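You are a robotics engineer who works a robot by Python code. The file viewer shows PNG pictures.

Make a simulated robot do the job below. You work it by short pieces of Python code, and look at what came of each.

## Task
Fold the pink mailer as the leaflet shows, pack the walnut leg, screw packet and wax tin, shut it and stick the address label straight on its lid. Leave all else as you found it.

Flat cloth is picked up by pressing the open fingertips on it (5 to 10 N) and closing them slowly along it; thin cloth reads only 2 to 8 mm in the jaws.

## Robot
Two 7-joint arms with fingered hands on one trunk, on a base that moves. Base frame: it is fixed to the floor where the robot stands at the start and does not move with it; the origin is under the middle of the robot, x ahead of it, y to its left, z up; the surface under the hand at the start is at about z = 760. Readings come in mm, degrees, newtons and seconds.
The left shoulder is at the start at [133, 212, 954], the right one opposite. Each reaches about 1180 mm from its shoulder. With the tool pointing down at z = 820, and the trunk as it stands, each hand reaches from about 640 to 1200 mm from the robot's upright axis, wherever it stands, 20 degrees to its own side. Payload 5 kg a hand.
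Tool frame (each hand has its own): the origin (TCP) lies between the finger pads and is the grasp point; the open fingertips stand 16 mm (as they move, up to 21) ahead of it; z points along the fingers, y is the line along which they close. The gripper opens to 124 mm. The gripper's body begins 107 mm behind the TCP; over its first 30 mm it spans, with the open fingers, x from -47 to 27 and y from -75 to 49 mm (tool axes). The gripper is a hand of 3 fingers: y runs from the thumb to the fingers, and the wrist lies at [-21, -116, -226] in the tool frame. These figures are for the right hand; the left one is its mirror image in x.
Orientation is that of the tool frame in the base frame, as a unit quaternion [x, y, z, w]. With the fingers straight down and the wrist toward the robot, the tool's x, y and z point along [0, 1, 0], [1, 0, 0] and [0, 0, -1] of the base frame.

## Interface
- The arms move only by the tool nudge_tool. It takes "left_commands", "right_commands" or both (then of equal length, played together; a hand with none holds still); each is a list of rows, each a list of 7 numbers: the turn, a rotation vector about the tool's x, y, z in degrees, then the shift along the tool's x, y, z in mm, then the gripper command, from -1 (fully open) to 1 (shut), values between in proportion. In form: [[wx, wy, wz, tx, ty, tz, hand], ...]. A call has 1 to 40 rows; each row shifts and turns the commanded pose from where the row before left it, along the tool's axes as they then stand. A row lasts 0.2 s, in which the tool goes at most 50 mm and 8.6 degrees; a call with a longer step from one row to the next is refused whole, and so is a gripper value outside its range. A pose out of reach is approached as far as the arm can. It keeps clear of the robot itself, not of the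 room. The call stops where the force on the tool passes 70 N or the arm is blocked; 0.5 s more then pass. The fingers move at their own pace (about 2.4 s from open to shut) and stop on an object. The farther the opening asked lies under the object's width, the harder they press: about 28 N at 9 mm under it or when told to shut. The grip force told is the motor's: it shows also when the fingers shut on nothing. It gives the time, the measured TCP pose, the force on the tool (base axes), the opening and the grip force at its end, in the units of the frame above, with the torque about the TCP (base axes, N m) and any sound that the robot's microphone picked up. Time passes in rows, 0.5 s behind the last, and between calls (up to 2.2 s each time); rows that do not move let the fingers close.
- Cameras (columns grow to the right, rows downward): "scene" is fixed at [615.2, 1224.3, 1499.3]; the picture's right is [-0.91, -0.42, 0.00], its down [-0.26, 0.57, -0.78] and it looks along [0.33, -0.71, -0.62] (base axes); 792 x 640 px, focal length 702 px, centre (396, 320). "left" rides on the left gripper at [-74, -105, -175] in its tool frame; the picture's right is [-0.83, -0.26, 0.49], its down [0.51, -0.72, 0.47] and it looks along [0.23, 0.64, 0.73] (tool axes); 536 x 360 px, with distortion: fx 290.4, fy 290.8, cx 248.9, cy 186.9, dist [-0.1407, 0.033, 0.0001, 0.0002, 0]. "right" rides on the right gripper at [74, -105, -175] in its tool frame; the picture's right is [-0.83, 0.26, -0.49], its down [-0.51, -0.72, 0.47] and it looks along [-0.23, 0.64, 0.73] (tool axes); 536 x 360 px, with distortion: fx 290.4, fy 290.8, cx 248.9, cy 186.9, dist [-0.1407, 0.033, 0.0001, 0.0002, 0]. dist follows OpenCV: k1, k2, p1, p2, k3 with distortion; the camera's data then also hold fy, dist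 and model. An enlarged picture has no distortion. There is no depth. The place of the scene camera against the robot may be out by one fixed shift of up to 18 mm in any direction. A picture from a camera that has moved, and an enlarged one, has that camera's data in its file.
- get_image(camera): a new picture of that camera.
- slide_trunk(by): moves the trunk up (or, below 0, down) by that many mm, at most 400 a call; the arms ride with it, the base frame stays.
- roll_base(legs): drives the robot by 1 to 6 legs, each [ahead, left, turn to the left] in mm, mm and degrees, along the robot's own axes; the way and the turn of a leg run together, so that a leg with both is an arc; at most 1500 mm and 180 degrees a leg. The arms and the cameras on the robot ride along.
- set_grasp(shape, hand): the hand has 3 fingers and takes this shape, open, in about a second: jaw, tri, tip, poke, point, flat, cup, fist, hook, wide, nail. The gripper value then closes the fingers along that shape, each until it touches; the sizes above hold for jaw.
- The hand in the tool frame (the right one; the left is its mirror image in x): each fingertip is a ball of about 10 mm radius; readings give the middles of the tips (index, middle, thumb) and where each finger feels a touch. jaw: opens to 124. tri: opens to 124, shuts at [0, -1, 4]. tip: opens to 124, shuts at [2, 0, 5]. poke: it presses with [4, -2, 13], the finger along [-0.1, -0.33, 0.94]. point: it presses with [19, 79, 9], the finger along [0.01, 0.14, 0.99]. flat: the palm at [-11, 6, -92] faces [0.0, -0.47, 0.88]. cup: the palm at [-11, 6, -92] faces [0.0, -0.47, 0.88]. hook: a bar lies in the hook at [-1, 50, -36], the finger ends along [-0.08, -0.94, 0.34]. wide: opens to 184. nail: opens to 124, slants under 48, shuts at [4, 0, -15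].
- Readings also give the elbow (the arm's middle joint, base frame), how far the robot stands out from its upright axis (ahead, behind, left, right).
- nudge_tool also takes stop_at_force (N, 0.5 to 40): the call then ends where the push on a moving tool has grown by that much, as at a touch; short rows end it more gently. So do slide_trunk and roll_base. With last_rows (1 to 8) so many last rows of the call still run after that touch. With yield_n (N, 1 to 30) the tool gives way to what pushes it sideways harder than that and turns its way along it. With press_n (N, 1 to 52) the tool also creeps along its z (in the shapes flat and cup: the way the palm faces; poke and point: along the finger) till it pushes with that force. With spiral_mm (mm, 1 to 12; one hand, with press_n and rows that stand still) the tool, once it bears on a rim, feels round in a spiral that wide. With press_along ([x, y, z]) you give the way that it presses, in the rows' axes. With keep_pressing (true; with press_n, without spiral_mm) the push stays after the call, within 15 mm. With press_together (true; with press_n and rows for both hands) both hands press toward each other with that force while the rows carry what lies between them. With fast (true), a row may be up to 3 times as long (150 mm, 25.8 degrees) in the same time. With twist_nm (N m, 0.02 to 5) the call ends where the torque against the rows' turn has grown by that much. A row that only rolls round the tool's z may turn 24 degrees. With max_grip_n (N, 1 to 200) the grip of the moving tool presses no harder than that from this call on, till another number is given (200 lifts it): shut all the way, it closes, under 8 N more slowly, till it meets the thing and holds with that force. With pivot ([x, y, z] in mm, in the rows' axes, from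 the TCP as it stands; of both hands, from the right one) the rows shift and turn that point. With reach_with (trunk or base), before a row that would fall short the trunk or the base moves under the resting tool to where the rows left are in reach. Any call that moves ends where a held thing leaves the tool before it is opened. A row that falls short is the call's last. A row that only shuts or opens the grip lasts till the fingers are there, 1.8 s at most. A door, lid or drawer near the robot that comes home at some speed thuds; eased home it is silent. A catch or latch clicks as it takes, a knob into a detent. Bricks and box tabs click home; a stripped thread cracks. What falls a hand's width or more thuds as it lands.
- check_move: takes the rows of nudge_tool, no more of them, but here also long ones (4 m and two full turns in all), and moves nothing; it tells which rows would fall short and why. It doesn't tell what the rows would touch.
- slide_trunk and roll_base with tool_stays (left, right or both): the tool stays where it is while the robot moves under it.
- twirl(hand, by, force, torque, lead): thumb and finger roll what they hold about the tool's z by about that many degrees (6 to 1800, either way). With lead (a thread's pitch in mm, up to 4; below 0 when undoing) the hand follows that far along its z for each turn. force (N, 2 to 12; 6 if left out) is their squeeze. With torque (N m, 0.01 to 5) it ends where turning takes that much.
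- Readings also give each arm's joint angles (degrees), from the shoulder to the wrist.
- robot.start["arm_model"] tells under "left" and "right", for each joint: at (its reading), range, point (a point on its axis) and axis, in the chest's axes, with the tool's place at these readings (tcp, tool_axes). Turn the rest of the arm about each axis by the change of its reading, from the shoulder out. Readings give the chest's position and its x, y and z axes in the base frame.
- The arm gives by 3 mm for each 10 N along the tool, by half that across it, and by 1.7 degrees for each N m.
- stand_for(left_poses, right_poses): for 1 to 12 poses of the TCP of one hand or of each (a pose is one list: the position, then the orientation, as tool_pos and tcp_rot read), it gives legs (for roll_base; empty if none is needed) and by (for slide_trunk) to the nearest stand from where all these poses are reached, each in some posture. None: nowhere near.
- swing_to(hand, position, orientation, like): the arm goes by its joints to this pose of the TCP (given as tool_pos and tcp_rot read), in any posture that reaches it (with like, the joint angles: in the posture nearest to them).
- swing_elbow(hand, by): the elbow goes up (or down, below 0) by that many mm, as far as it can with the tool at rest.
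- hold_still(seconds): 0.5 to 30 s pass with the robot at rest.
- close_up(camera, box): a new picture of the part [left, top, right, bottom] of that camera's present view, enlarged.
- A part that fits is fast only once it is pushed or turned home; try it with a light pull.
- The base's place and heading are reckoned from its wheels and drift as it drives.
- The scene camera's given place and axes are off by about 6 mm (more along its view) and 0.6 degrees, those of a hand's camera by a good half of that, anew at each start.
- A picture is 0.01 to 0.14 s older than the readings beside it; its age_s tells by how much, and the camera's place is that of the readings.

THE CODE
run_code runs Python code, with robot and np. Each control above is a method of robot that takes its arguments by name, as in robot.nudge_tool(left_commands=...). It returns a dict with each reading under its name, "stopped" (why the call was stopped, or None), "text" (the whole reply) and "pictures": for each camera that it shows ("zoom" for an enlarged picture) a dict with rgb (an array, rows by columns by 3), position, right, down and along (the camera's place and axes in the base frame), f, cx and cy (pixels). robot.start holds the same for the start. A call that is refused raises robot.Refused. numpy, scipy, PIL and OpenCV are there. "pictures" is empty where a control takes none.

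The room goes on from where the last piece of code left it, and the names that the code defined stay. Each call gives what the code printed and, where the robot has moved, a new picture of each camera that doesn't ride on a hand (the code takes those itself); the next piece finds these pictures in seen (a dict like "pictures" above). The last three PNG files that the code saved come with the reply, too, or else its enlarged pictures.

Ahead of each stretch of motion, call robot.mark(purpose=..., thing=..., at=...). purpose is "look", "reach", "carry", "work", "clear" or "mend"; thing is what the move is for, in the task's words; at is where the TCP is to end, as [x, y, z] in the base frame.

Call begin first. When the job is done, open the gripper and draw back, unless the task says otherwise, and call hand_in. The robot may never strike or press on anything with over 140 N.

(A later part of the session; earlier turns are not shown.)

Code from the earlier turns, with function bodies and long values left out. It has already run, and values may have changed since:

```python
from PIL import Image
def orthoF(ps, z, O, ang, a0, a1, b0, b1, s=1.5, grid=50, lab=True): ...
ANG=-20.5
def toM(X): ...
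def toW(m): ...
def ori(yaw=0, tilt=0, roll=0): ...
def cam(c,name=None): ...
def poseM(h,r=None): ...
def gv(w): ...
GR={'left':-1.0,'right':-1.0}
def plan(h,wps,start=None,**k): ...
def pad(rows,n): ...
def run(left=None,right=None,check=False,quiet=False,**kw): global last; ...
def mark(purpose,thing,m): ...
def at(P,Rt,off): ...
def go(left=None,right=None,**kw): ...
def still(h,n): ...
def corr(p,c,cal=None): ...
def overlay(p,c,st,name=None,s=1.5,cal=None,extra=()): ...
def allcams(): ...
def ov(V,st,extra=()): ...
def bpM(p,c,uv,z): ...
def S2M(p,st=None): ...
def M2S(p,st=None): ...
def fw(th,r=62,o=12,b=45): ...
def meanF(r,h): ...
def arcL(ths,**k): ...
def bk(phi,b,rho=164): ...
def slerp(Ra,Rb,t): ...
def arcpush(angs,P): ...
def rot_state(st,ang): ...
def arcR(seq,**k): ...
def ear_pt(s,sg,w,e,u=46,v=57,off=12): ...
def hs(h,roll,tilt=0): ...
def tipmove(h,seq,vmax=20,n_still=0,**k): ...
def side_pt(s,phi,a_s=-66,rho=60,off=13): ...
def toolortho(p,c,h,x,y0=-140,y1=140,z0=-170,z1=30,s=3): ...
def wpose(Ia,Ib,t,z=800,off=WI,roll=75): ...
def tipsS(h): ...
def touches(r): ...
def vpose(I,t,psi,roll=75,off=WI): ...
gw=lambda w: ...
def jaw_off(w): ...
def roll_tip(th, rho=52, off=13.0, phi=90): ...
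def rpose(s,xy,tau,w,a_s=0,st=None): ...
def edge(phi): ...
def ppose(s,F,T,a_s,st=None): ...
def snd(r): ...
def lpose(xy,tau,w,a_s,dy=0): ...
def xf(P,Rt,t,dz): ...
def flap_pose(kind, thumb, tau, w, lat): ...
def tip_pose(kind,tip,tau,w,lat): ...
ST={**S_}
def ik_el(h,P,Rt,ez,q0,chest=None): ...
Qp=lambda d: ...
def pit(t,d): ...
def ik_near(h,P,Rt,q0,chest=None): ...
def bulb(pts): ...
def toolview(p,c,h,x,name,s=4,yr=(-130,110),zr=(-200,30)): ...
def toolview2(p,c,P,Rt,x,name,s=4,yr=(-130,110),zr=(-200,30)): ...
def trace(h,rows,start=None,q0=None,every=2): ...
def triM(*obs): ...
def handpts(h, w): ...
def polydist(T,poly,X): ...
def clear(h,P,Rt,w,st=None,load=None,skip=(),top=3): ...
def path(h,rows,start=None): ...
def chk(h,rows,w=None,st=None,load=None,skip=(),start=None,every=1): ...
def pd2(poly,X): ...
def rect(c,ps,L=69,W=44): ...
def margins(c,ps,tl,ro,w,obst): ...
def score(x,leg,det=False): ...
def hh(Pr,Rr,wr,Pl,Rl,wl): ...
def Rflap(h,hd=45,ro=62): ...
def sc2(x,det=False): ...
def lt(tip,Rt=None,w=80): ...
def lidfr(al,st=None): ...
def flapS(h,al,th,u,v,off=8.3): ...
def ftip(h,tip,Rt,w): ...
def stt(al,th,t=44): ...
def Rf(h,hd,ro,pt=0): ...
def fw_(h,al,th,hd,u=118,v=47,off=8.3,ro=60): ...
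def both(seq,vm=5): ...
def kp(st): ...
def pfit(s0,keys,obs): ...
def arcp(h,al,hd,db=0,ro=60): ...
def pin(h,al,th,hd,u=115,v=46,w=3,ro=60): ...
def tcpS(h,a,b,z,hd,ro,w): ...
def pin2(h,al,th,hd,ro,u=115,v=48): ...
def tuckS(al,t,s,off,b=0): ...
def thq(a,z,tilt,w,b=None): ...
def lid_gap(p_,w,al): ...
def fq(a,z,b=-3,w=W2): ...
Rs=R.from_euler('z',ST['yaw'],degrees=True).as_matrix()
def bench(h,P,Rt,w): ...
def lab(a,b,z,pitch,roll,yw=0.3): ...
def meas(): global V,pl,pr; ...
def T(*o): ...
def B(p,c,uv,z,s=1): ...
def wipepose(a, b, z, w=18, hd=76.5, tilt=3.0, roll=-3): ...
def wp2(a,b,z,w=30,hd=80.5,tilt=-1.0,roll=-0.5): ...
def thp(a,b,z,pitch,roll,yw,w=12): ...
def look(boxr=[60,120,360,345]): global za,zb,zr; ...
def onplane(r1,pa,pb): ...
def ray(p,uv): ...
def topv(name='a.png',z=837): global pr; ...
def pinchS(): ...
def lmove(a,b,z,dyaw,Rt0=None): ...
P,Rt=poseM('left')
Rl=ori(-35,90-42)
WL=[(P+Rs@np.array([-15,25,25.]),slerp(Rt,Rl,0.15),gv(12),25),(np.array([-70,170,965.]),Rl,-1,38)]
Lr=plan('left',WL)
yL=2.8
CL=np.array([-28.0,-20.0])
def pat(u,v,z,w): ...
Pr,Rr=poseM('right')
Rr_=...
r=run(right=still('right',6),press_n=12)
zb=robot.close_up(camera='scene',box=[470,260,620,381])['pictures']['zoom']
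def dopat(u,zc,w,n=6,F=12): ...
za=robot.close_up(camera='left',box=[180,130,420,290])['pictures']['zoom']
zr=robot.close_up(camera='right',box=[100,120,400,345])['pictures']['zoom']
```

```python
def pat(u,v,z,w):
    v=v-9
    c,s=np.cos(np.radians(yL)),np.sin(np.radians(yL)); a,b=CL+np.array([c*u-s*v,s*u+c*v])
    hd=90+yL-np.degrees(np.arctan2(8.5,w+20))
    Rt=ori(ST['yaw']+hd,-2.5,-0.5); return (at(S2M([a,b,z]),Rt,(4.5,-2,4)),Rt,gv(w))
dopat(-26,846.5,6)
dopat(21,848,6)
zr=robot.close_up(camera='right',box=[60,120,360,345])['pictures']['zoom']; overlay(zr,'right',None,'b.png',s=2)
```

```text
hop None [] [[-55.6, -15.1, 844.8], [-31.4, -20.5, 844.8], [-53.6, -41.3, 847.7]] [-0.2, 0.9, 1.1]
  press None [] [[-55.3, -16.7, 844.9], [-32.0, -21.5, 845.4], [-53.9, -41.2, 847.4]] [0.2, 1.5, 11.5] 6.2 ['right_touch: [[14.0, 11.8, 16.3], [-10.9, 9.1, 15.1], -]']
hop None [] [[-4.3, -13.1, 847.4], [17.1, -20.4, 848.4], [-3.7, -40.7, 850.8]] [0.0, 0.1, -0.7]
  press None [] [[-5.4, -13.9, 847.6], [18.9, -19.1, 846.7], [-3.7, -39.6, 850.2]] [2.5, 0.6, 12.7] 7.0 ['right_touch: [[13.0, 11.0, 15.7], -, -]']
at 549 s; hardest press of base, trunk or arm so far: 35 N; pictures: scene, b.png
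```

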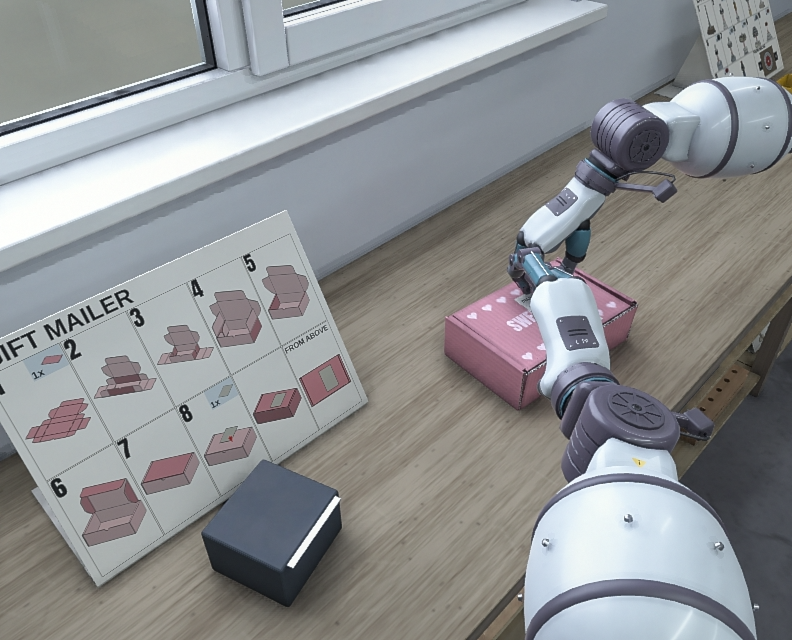

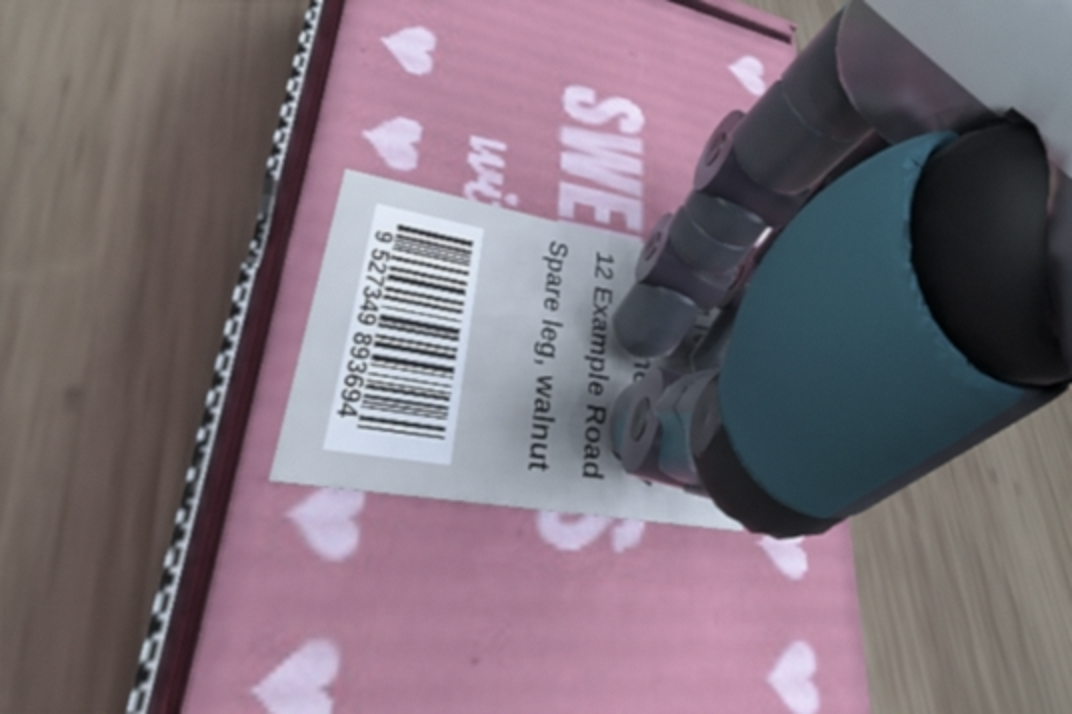

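```python
def pat(u,v,z,w):
    c,s=np.cos(np.radians(yL)),np.sin(np.radians(yL)); a,b=CL+np.array([c*u-s*v,s*u+c*v])
    hd=90+yL-np.degrees(np.arctan2(8.5,w+20))
    Rt=ori(ST['yaw']+hd,0.3,-2); return (at(S2M([a,b,z]),Rt,(4.5,-2,4)),Rt,gv(w))
dopat(46,849,30)
Pr,Rr=poseM('right')
goal=np.array([70,-130,985.])
rows=plan('right',[(Pr+np.array([0,0,25.]),Rr,GR['right'],13),(goal,Rr,-1,36)])
for x in rows[2:]: x[6]=-1
rows+=[[0,0,0,0,0,0,-1]]*3
trace('right',rows)
mark('clear','pink mailer',goal)
r=go(right=rows); print(snd(r))
pr=cam('right','b.png'); pl=cam('left','c.png')
orthoF(corr(pr,'right'),837,toW([ST['a'],ST['b'],0]),ANG+ST['yaw'],-125,100,-160,160,3.5,20).save('a.png')
```

```text
hop None [] [[14.7, 6.7, 848.8], [39.6, 4.4, 849.0], [17.9, -43.5, 851.3]] [-0.5, -0.5, -0.5]
  press None [] [[14.0, 7.4, 848.2], [38.1, 5.6, 848.0], [17.5, -39.6, 848.8]] [0.2, 0.7, 11.8] 30.0 ['right_touch: [[13.7, 23.7, 16.2], -, [5.3, -28.1, 16.0]]']
0 [ 64. -28. 865.] [102.  40. -74. 100.  84. -60. -16.] 0.0 el [-222. -497. 1053.] (array([ -70., -320., 1069.]), 309)
2 [ 65. -48. 899.] [104.  42. -72. 101.  87. -62. -17.] 0.0 el [-227. -510. 1070.] (array([ -72., -337., 1095.]), 335)
4 [ 68. -89. 942.] [106.  45. -70. 101.  91. -65. -20.] 0.0 el [-241. -533. 1090.] (array([ -78., -370., 1128.]), 368)
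6 [  70. -130.  985.] [108.  48. -68. 101.  96. -69. -23.] 0.0 el [-255. -553. 1109.] (array([ -84., -402., 1160.]), 400)
8 [  70. -130.  985.] [108.  48. -68. 101.  96. -69. -23.] 0.0 el [-255. -553. 1109.] (array([ -84., -402., 1160.]), 400)
9 [  70. -130.  985.] [108.  48. -68. 101.  96. -69. -23.] 0.0 el [-255. -553. 1109.] (array([ -84., -402., 1160.]), 400)
t 555.1 stopped: None
right M [  70.8 -130.   978.4] y [ 0.31  0.95 -0.01] z [ 0.03 -0.02 -1.  ] F [-0.1  0.1  0.2] w 119.1 gf 0.0 q [108, 48, -67, 100, 95, -69, -23]
  | left_mean force: [-0.28, -0.06, -0.15]
  | right_mean force: [-0.49, 0.14, 0.22]
  | right joints allow a turn about the tool's z of: [180.0, -150.0]
  | hardest press of base, trunk or arm so far: 35 N
  | stops so far: 2
[]
at 556 s; hardest press of base, trunk or arm so far: 35 N; pictures: scene, b.png, c.png, a.png
```

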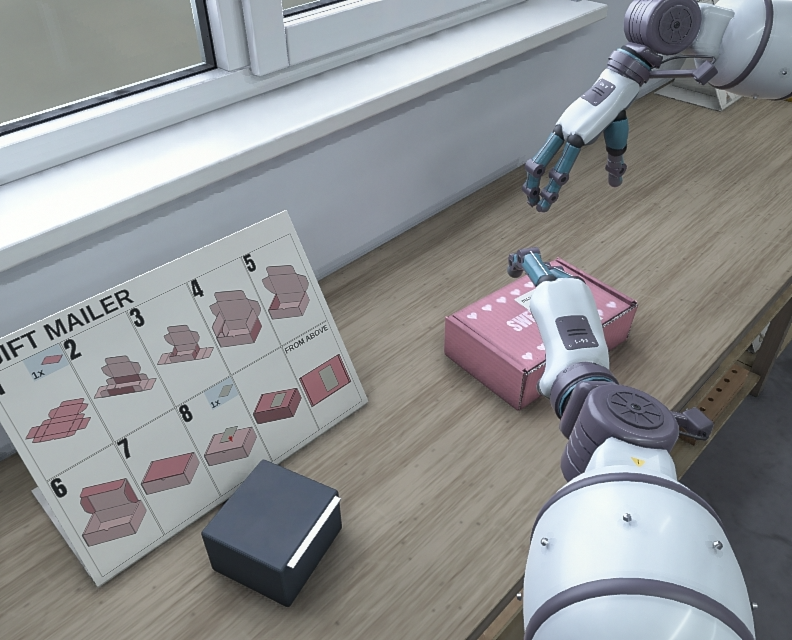

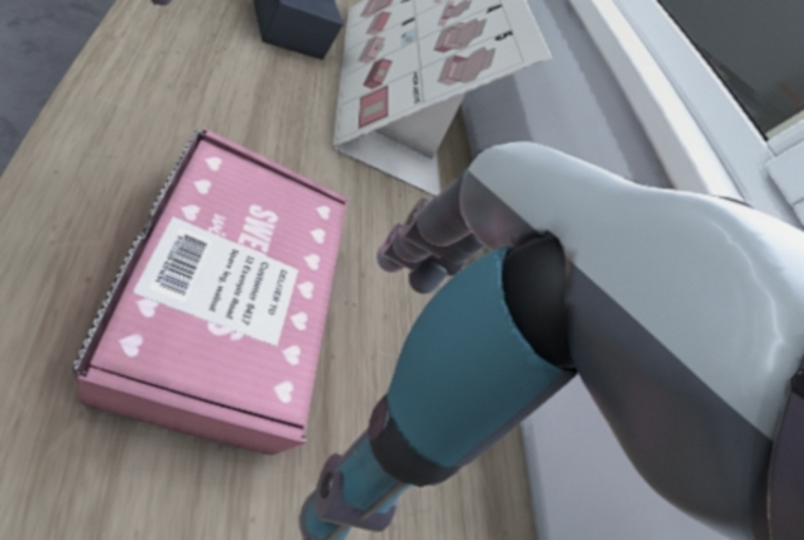

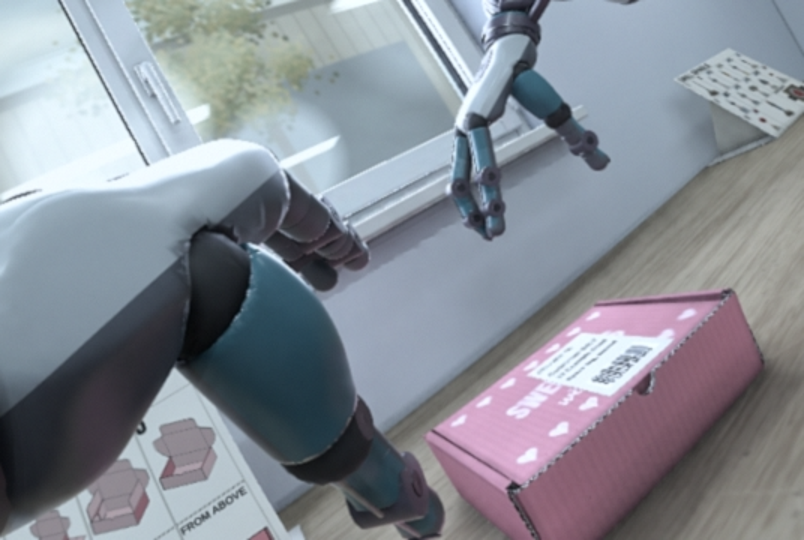

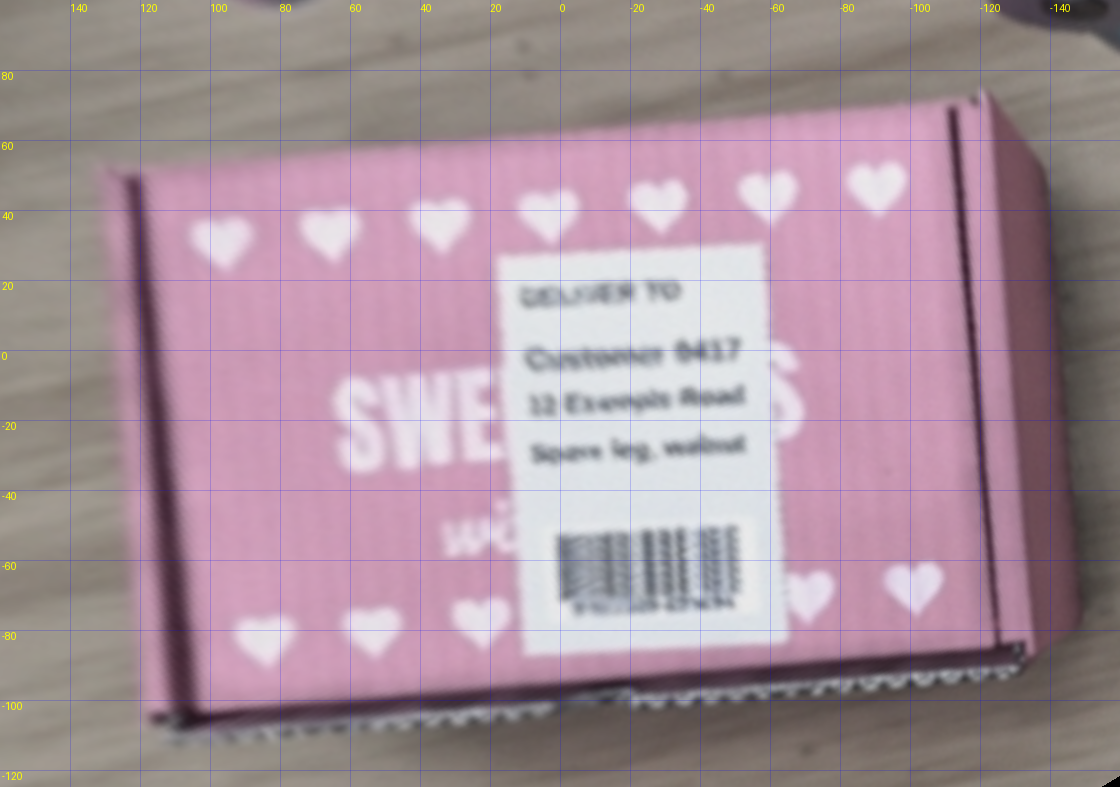

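```python
za=robot.close_up(camera='left',box=[270,170,530,345])['pictures']['zoom']; overlay(za,'left',None,'a.png',s=2)
zr=robot.close_up(camera='right',box=[10,80,290,310])['pictures']['zoom']; overlay(zr,'right',None,'b.png',s=2)
s_now=robot.get_image(camera='scene')['pictures']['scene']['rgb']
s_old=robot.start['pictures']['scene']['rgb']
Image.fromarray(np.hstack([s_old,s_now])).save('c.png')
```

```text
at 559 s; hardest press of base, trunk or arm so far: 35 N; pictures: a.png, b.png, c.png
```

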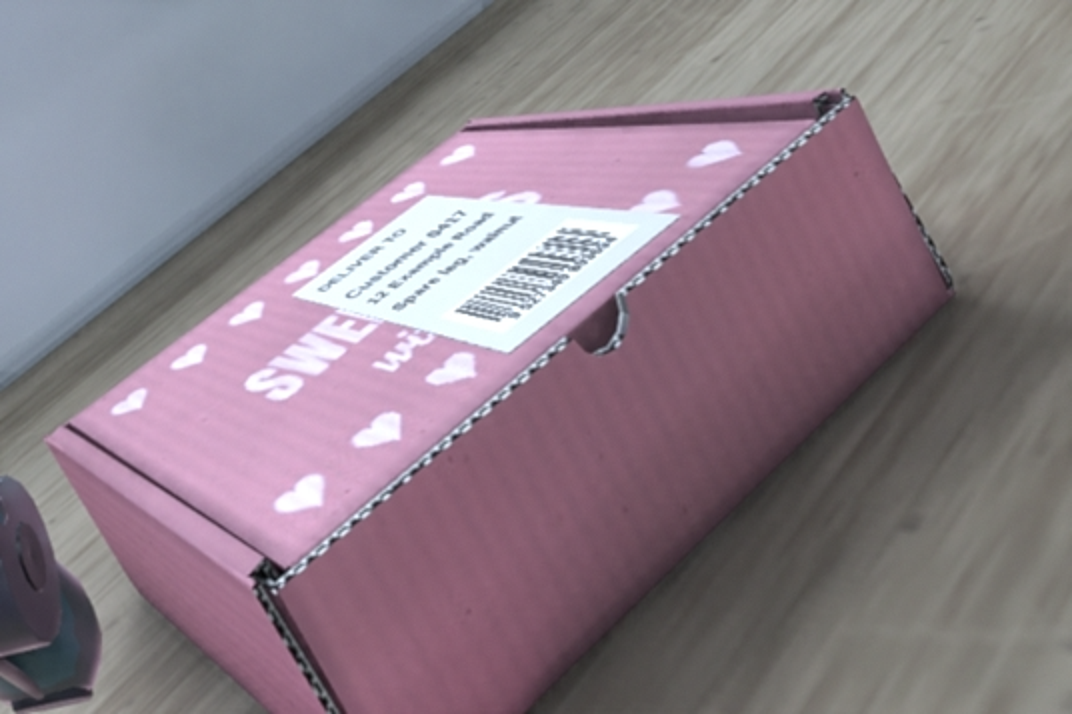

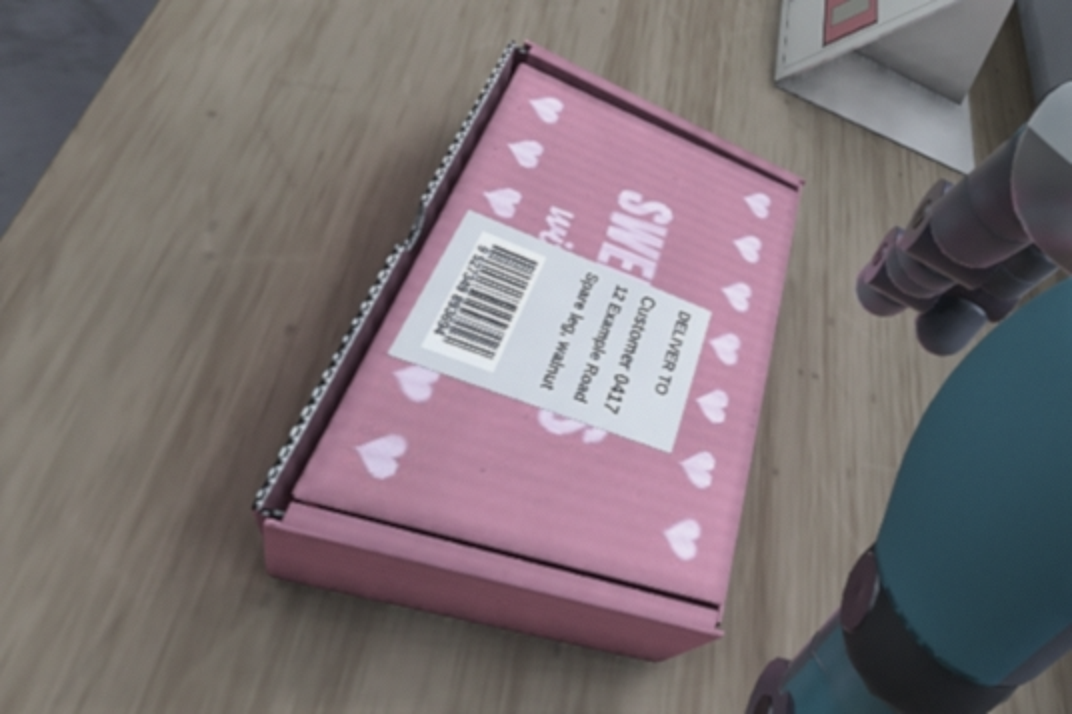

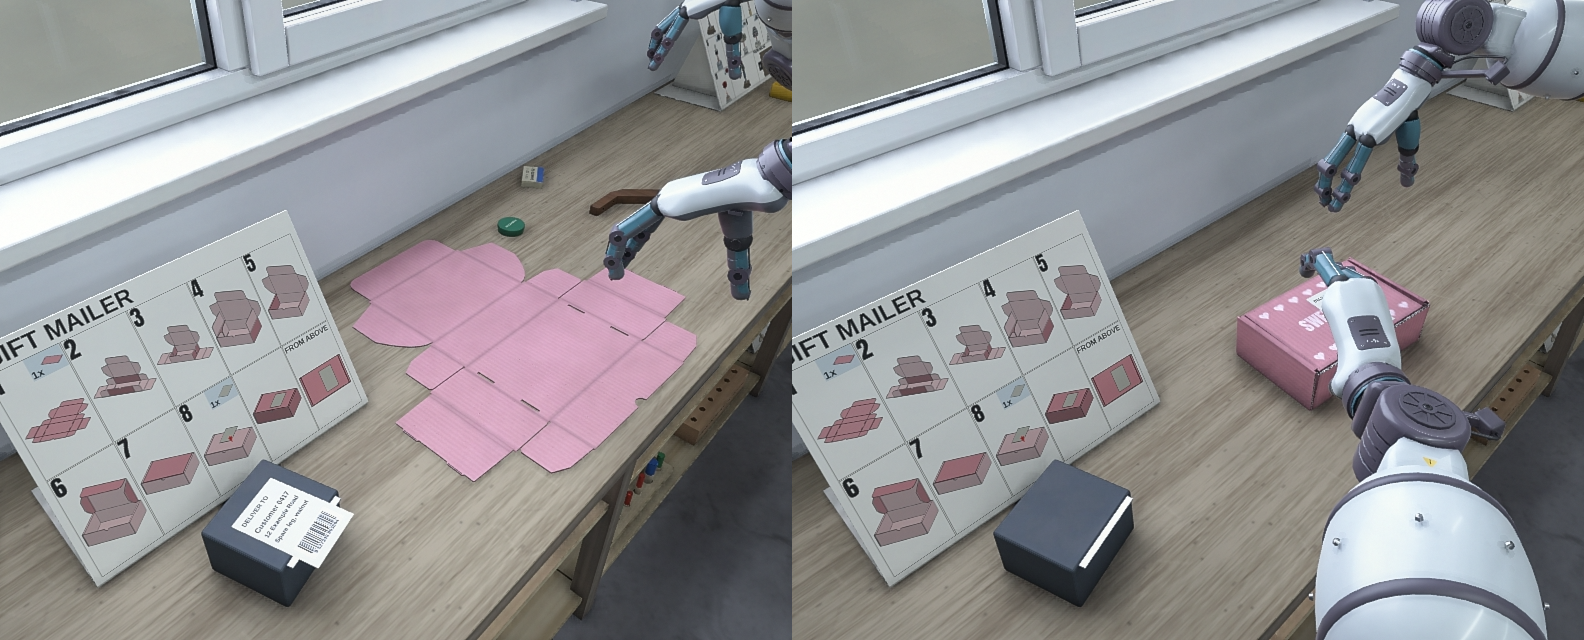

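Request:
hand_in()

```text
Handed in.
```

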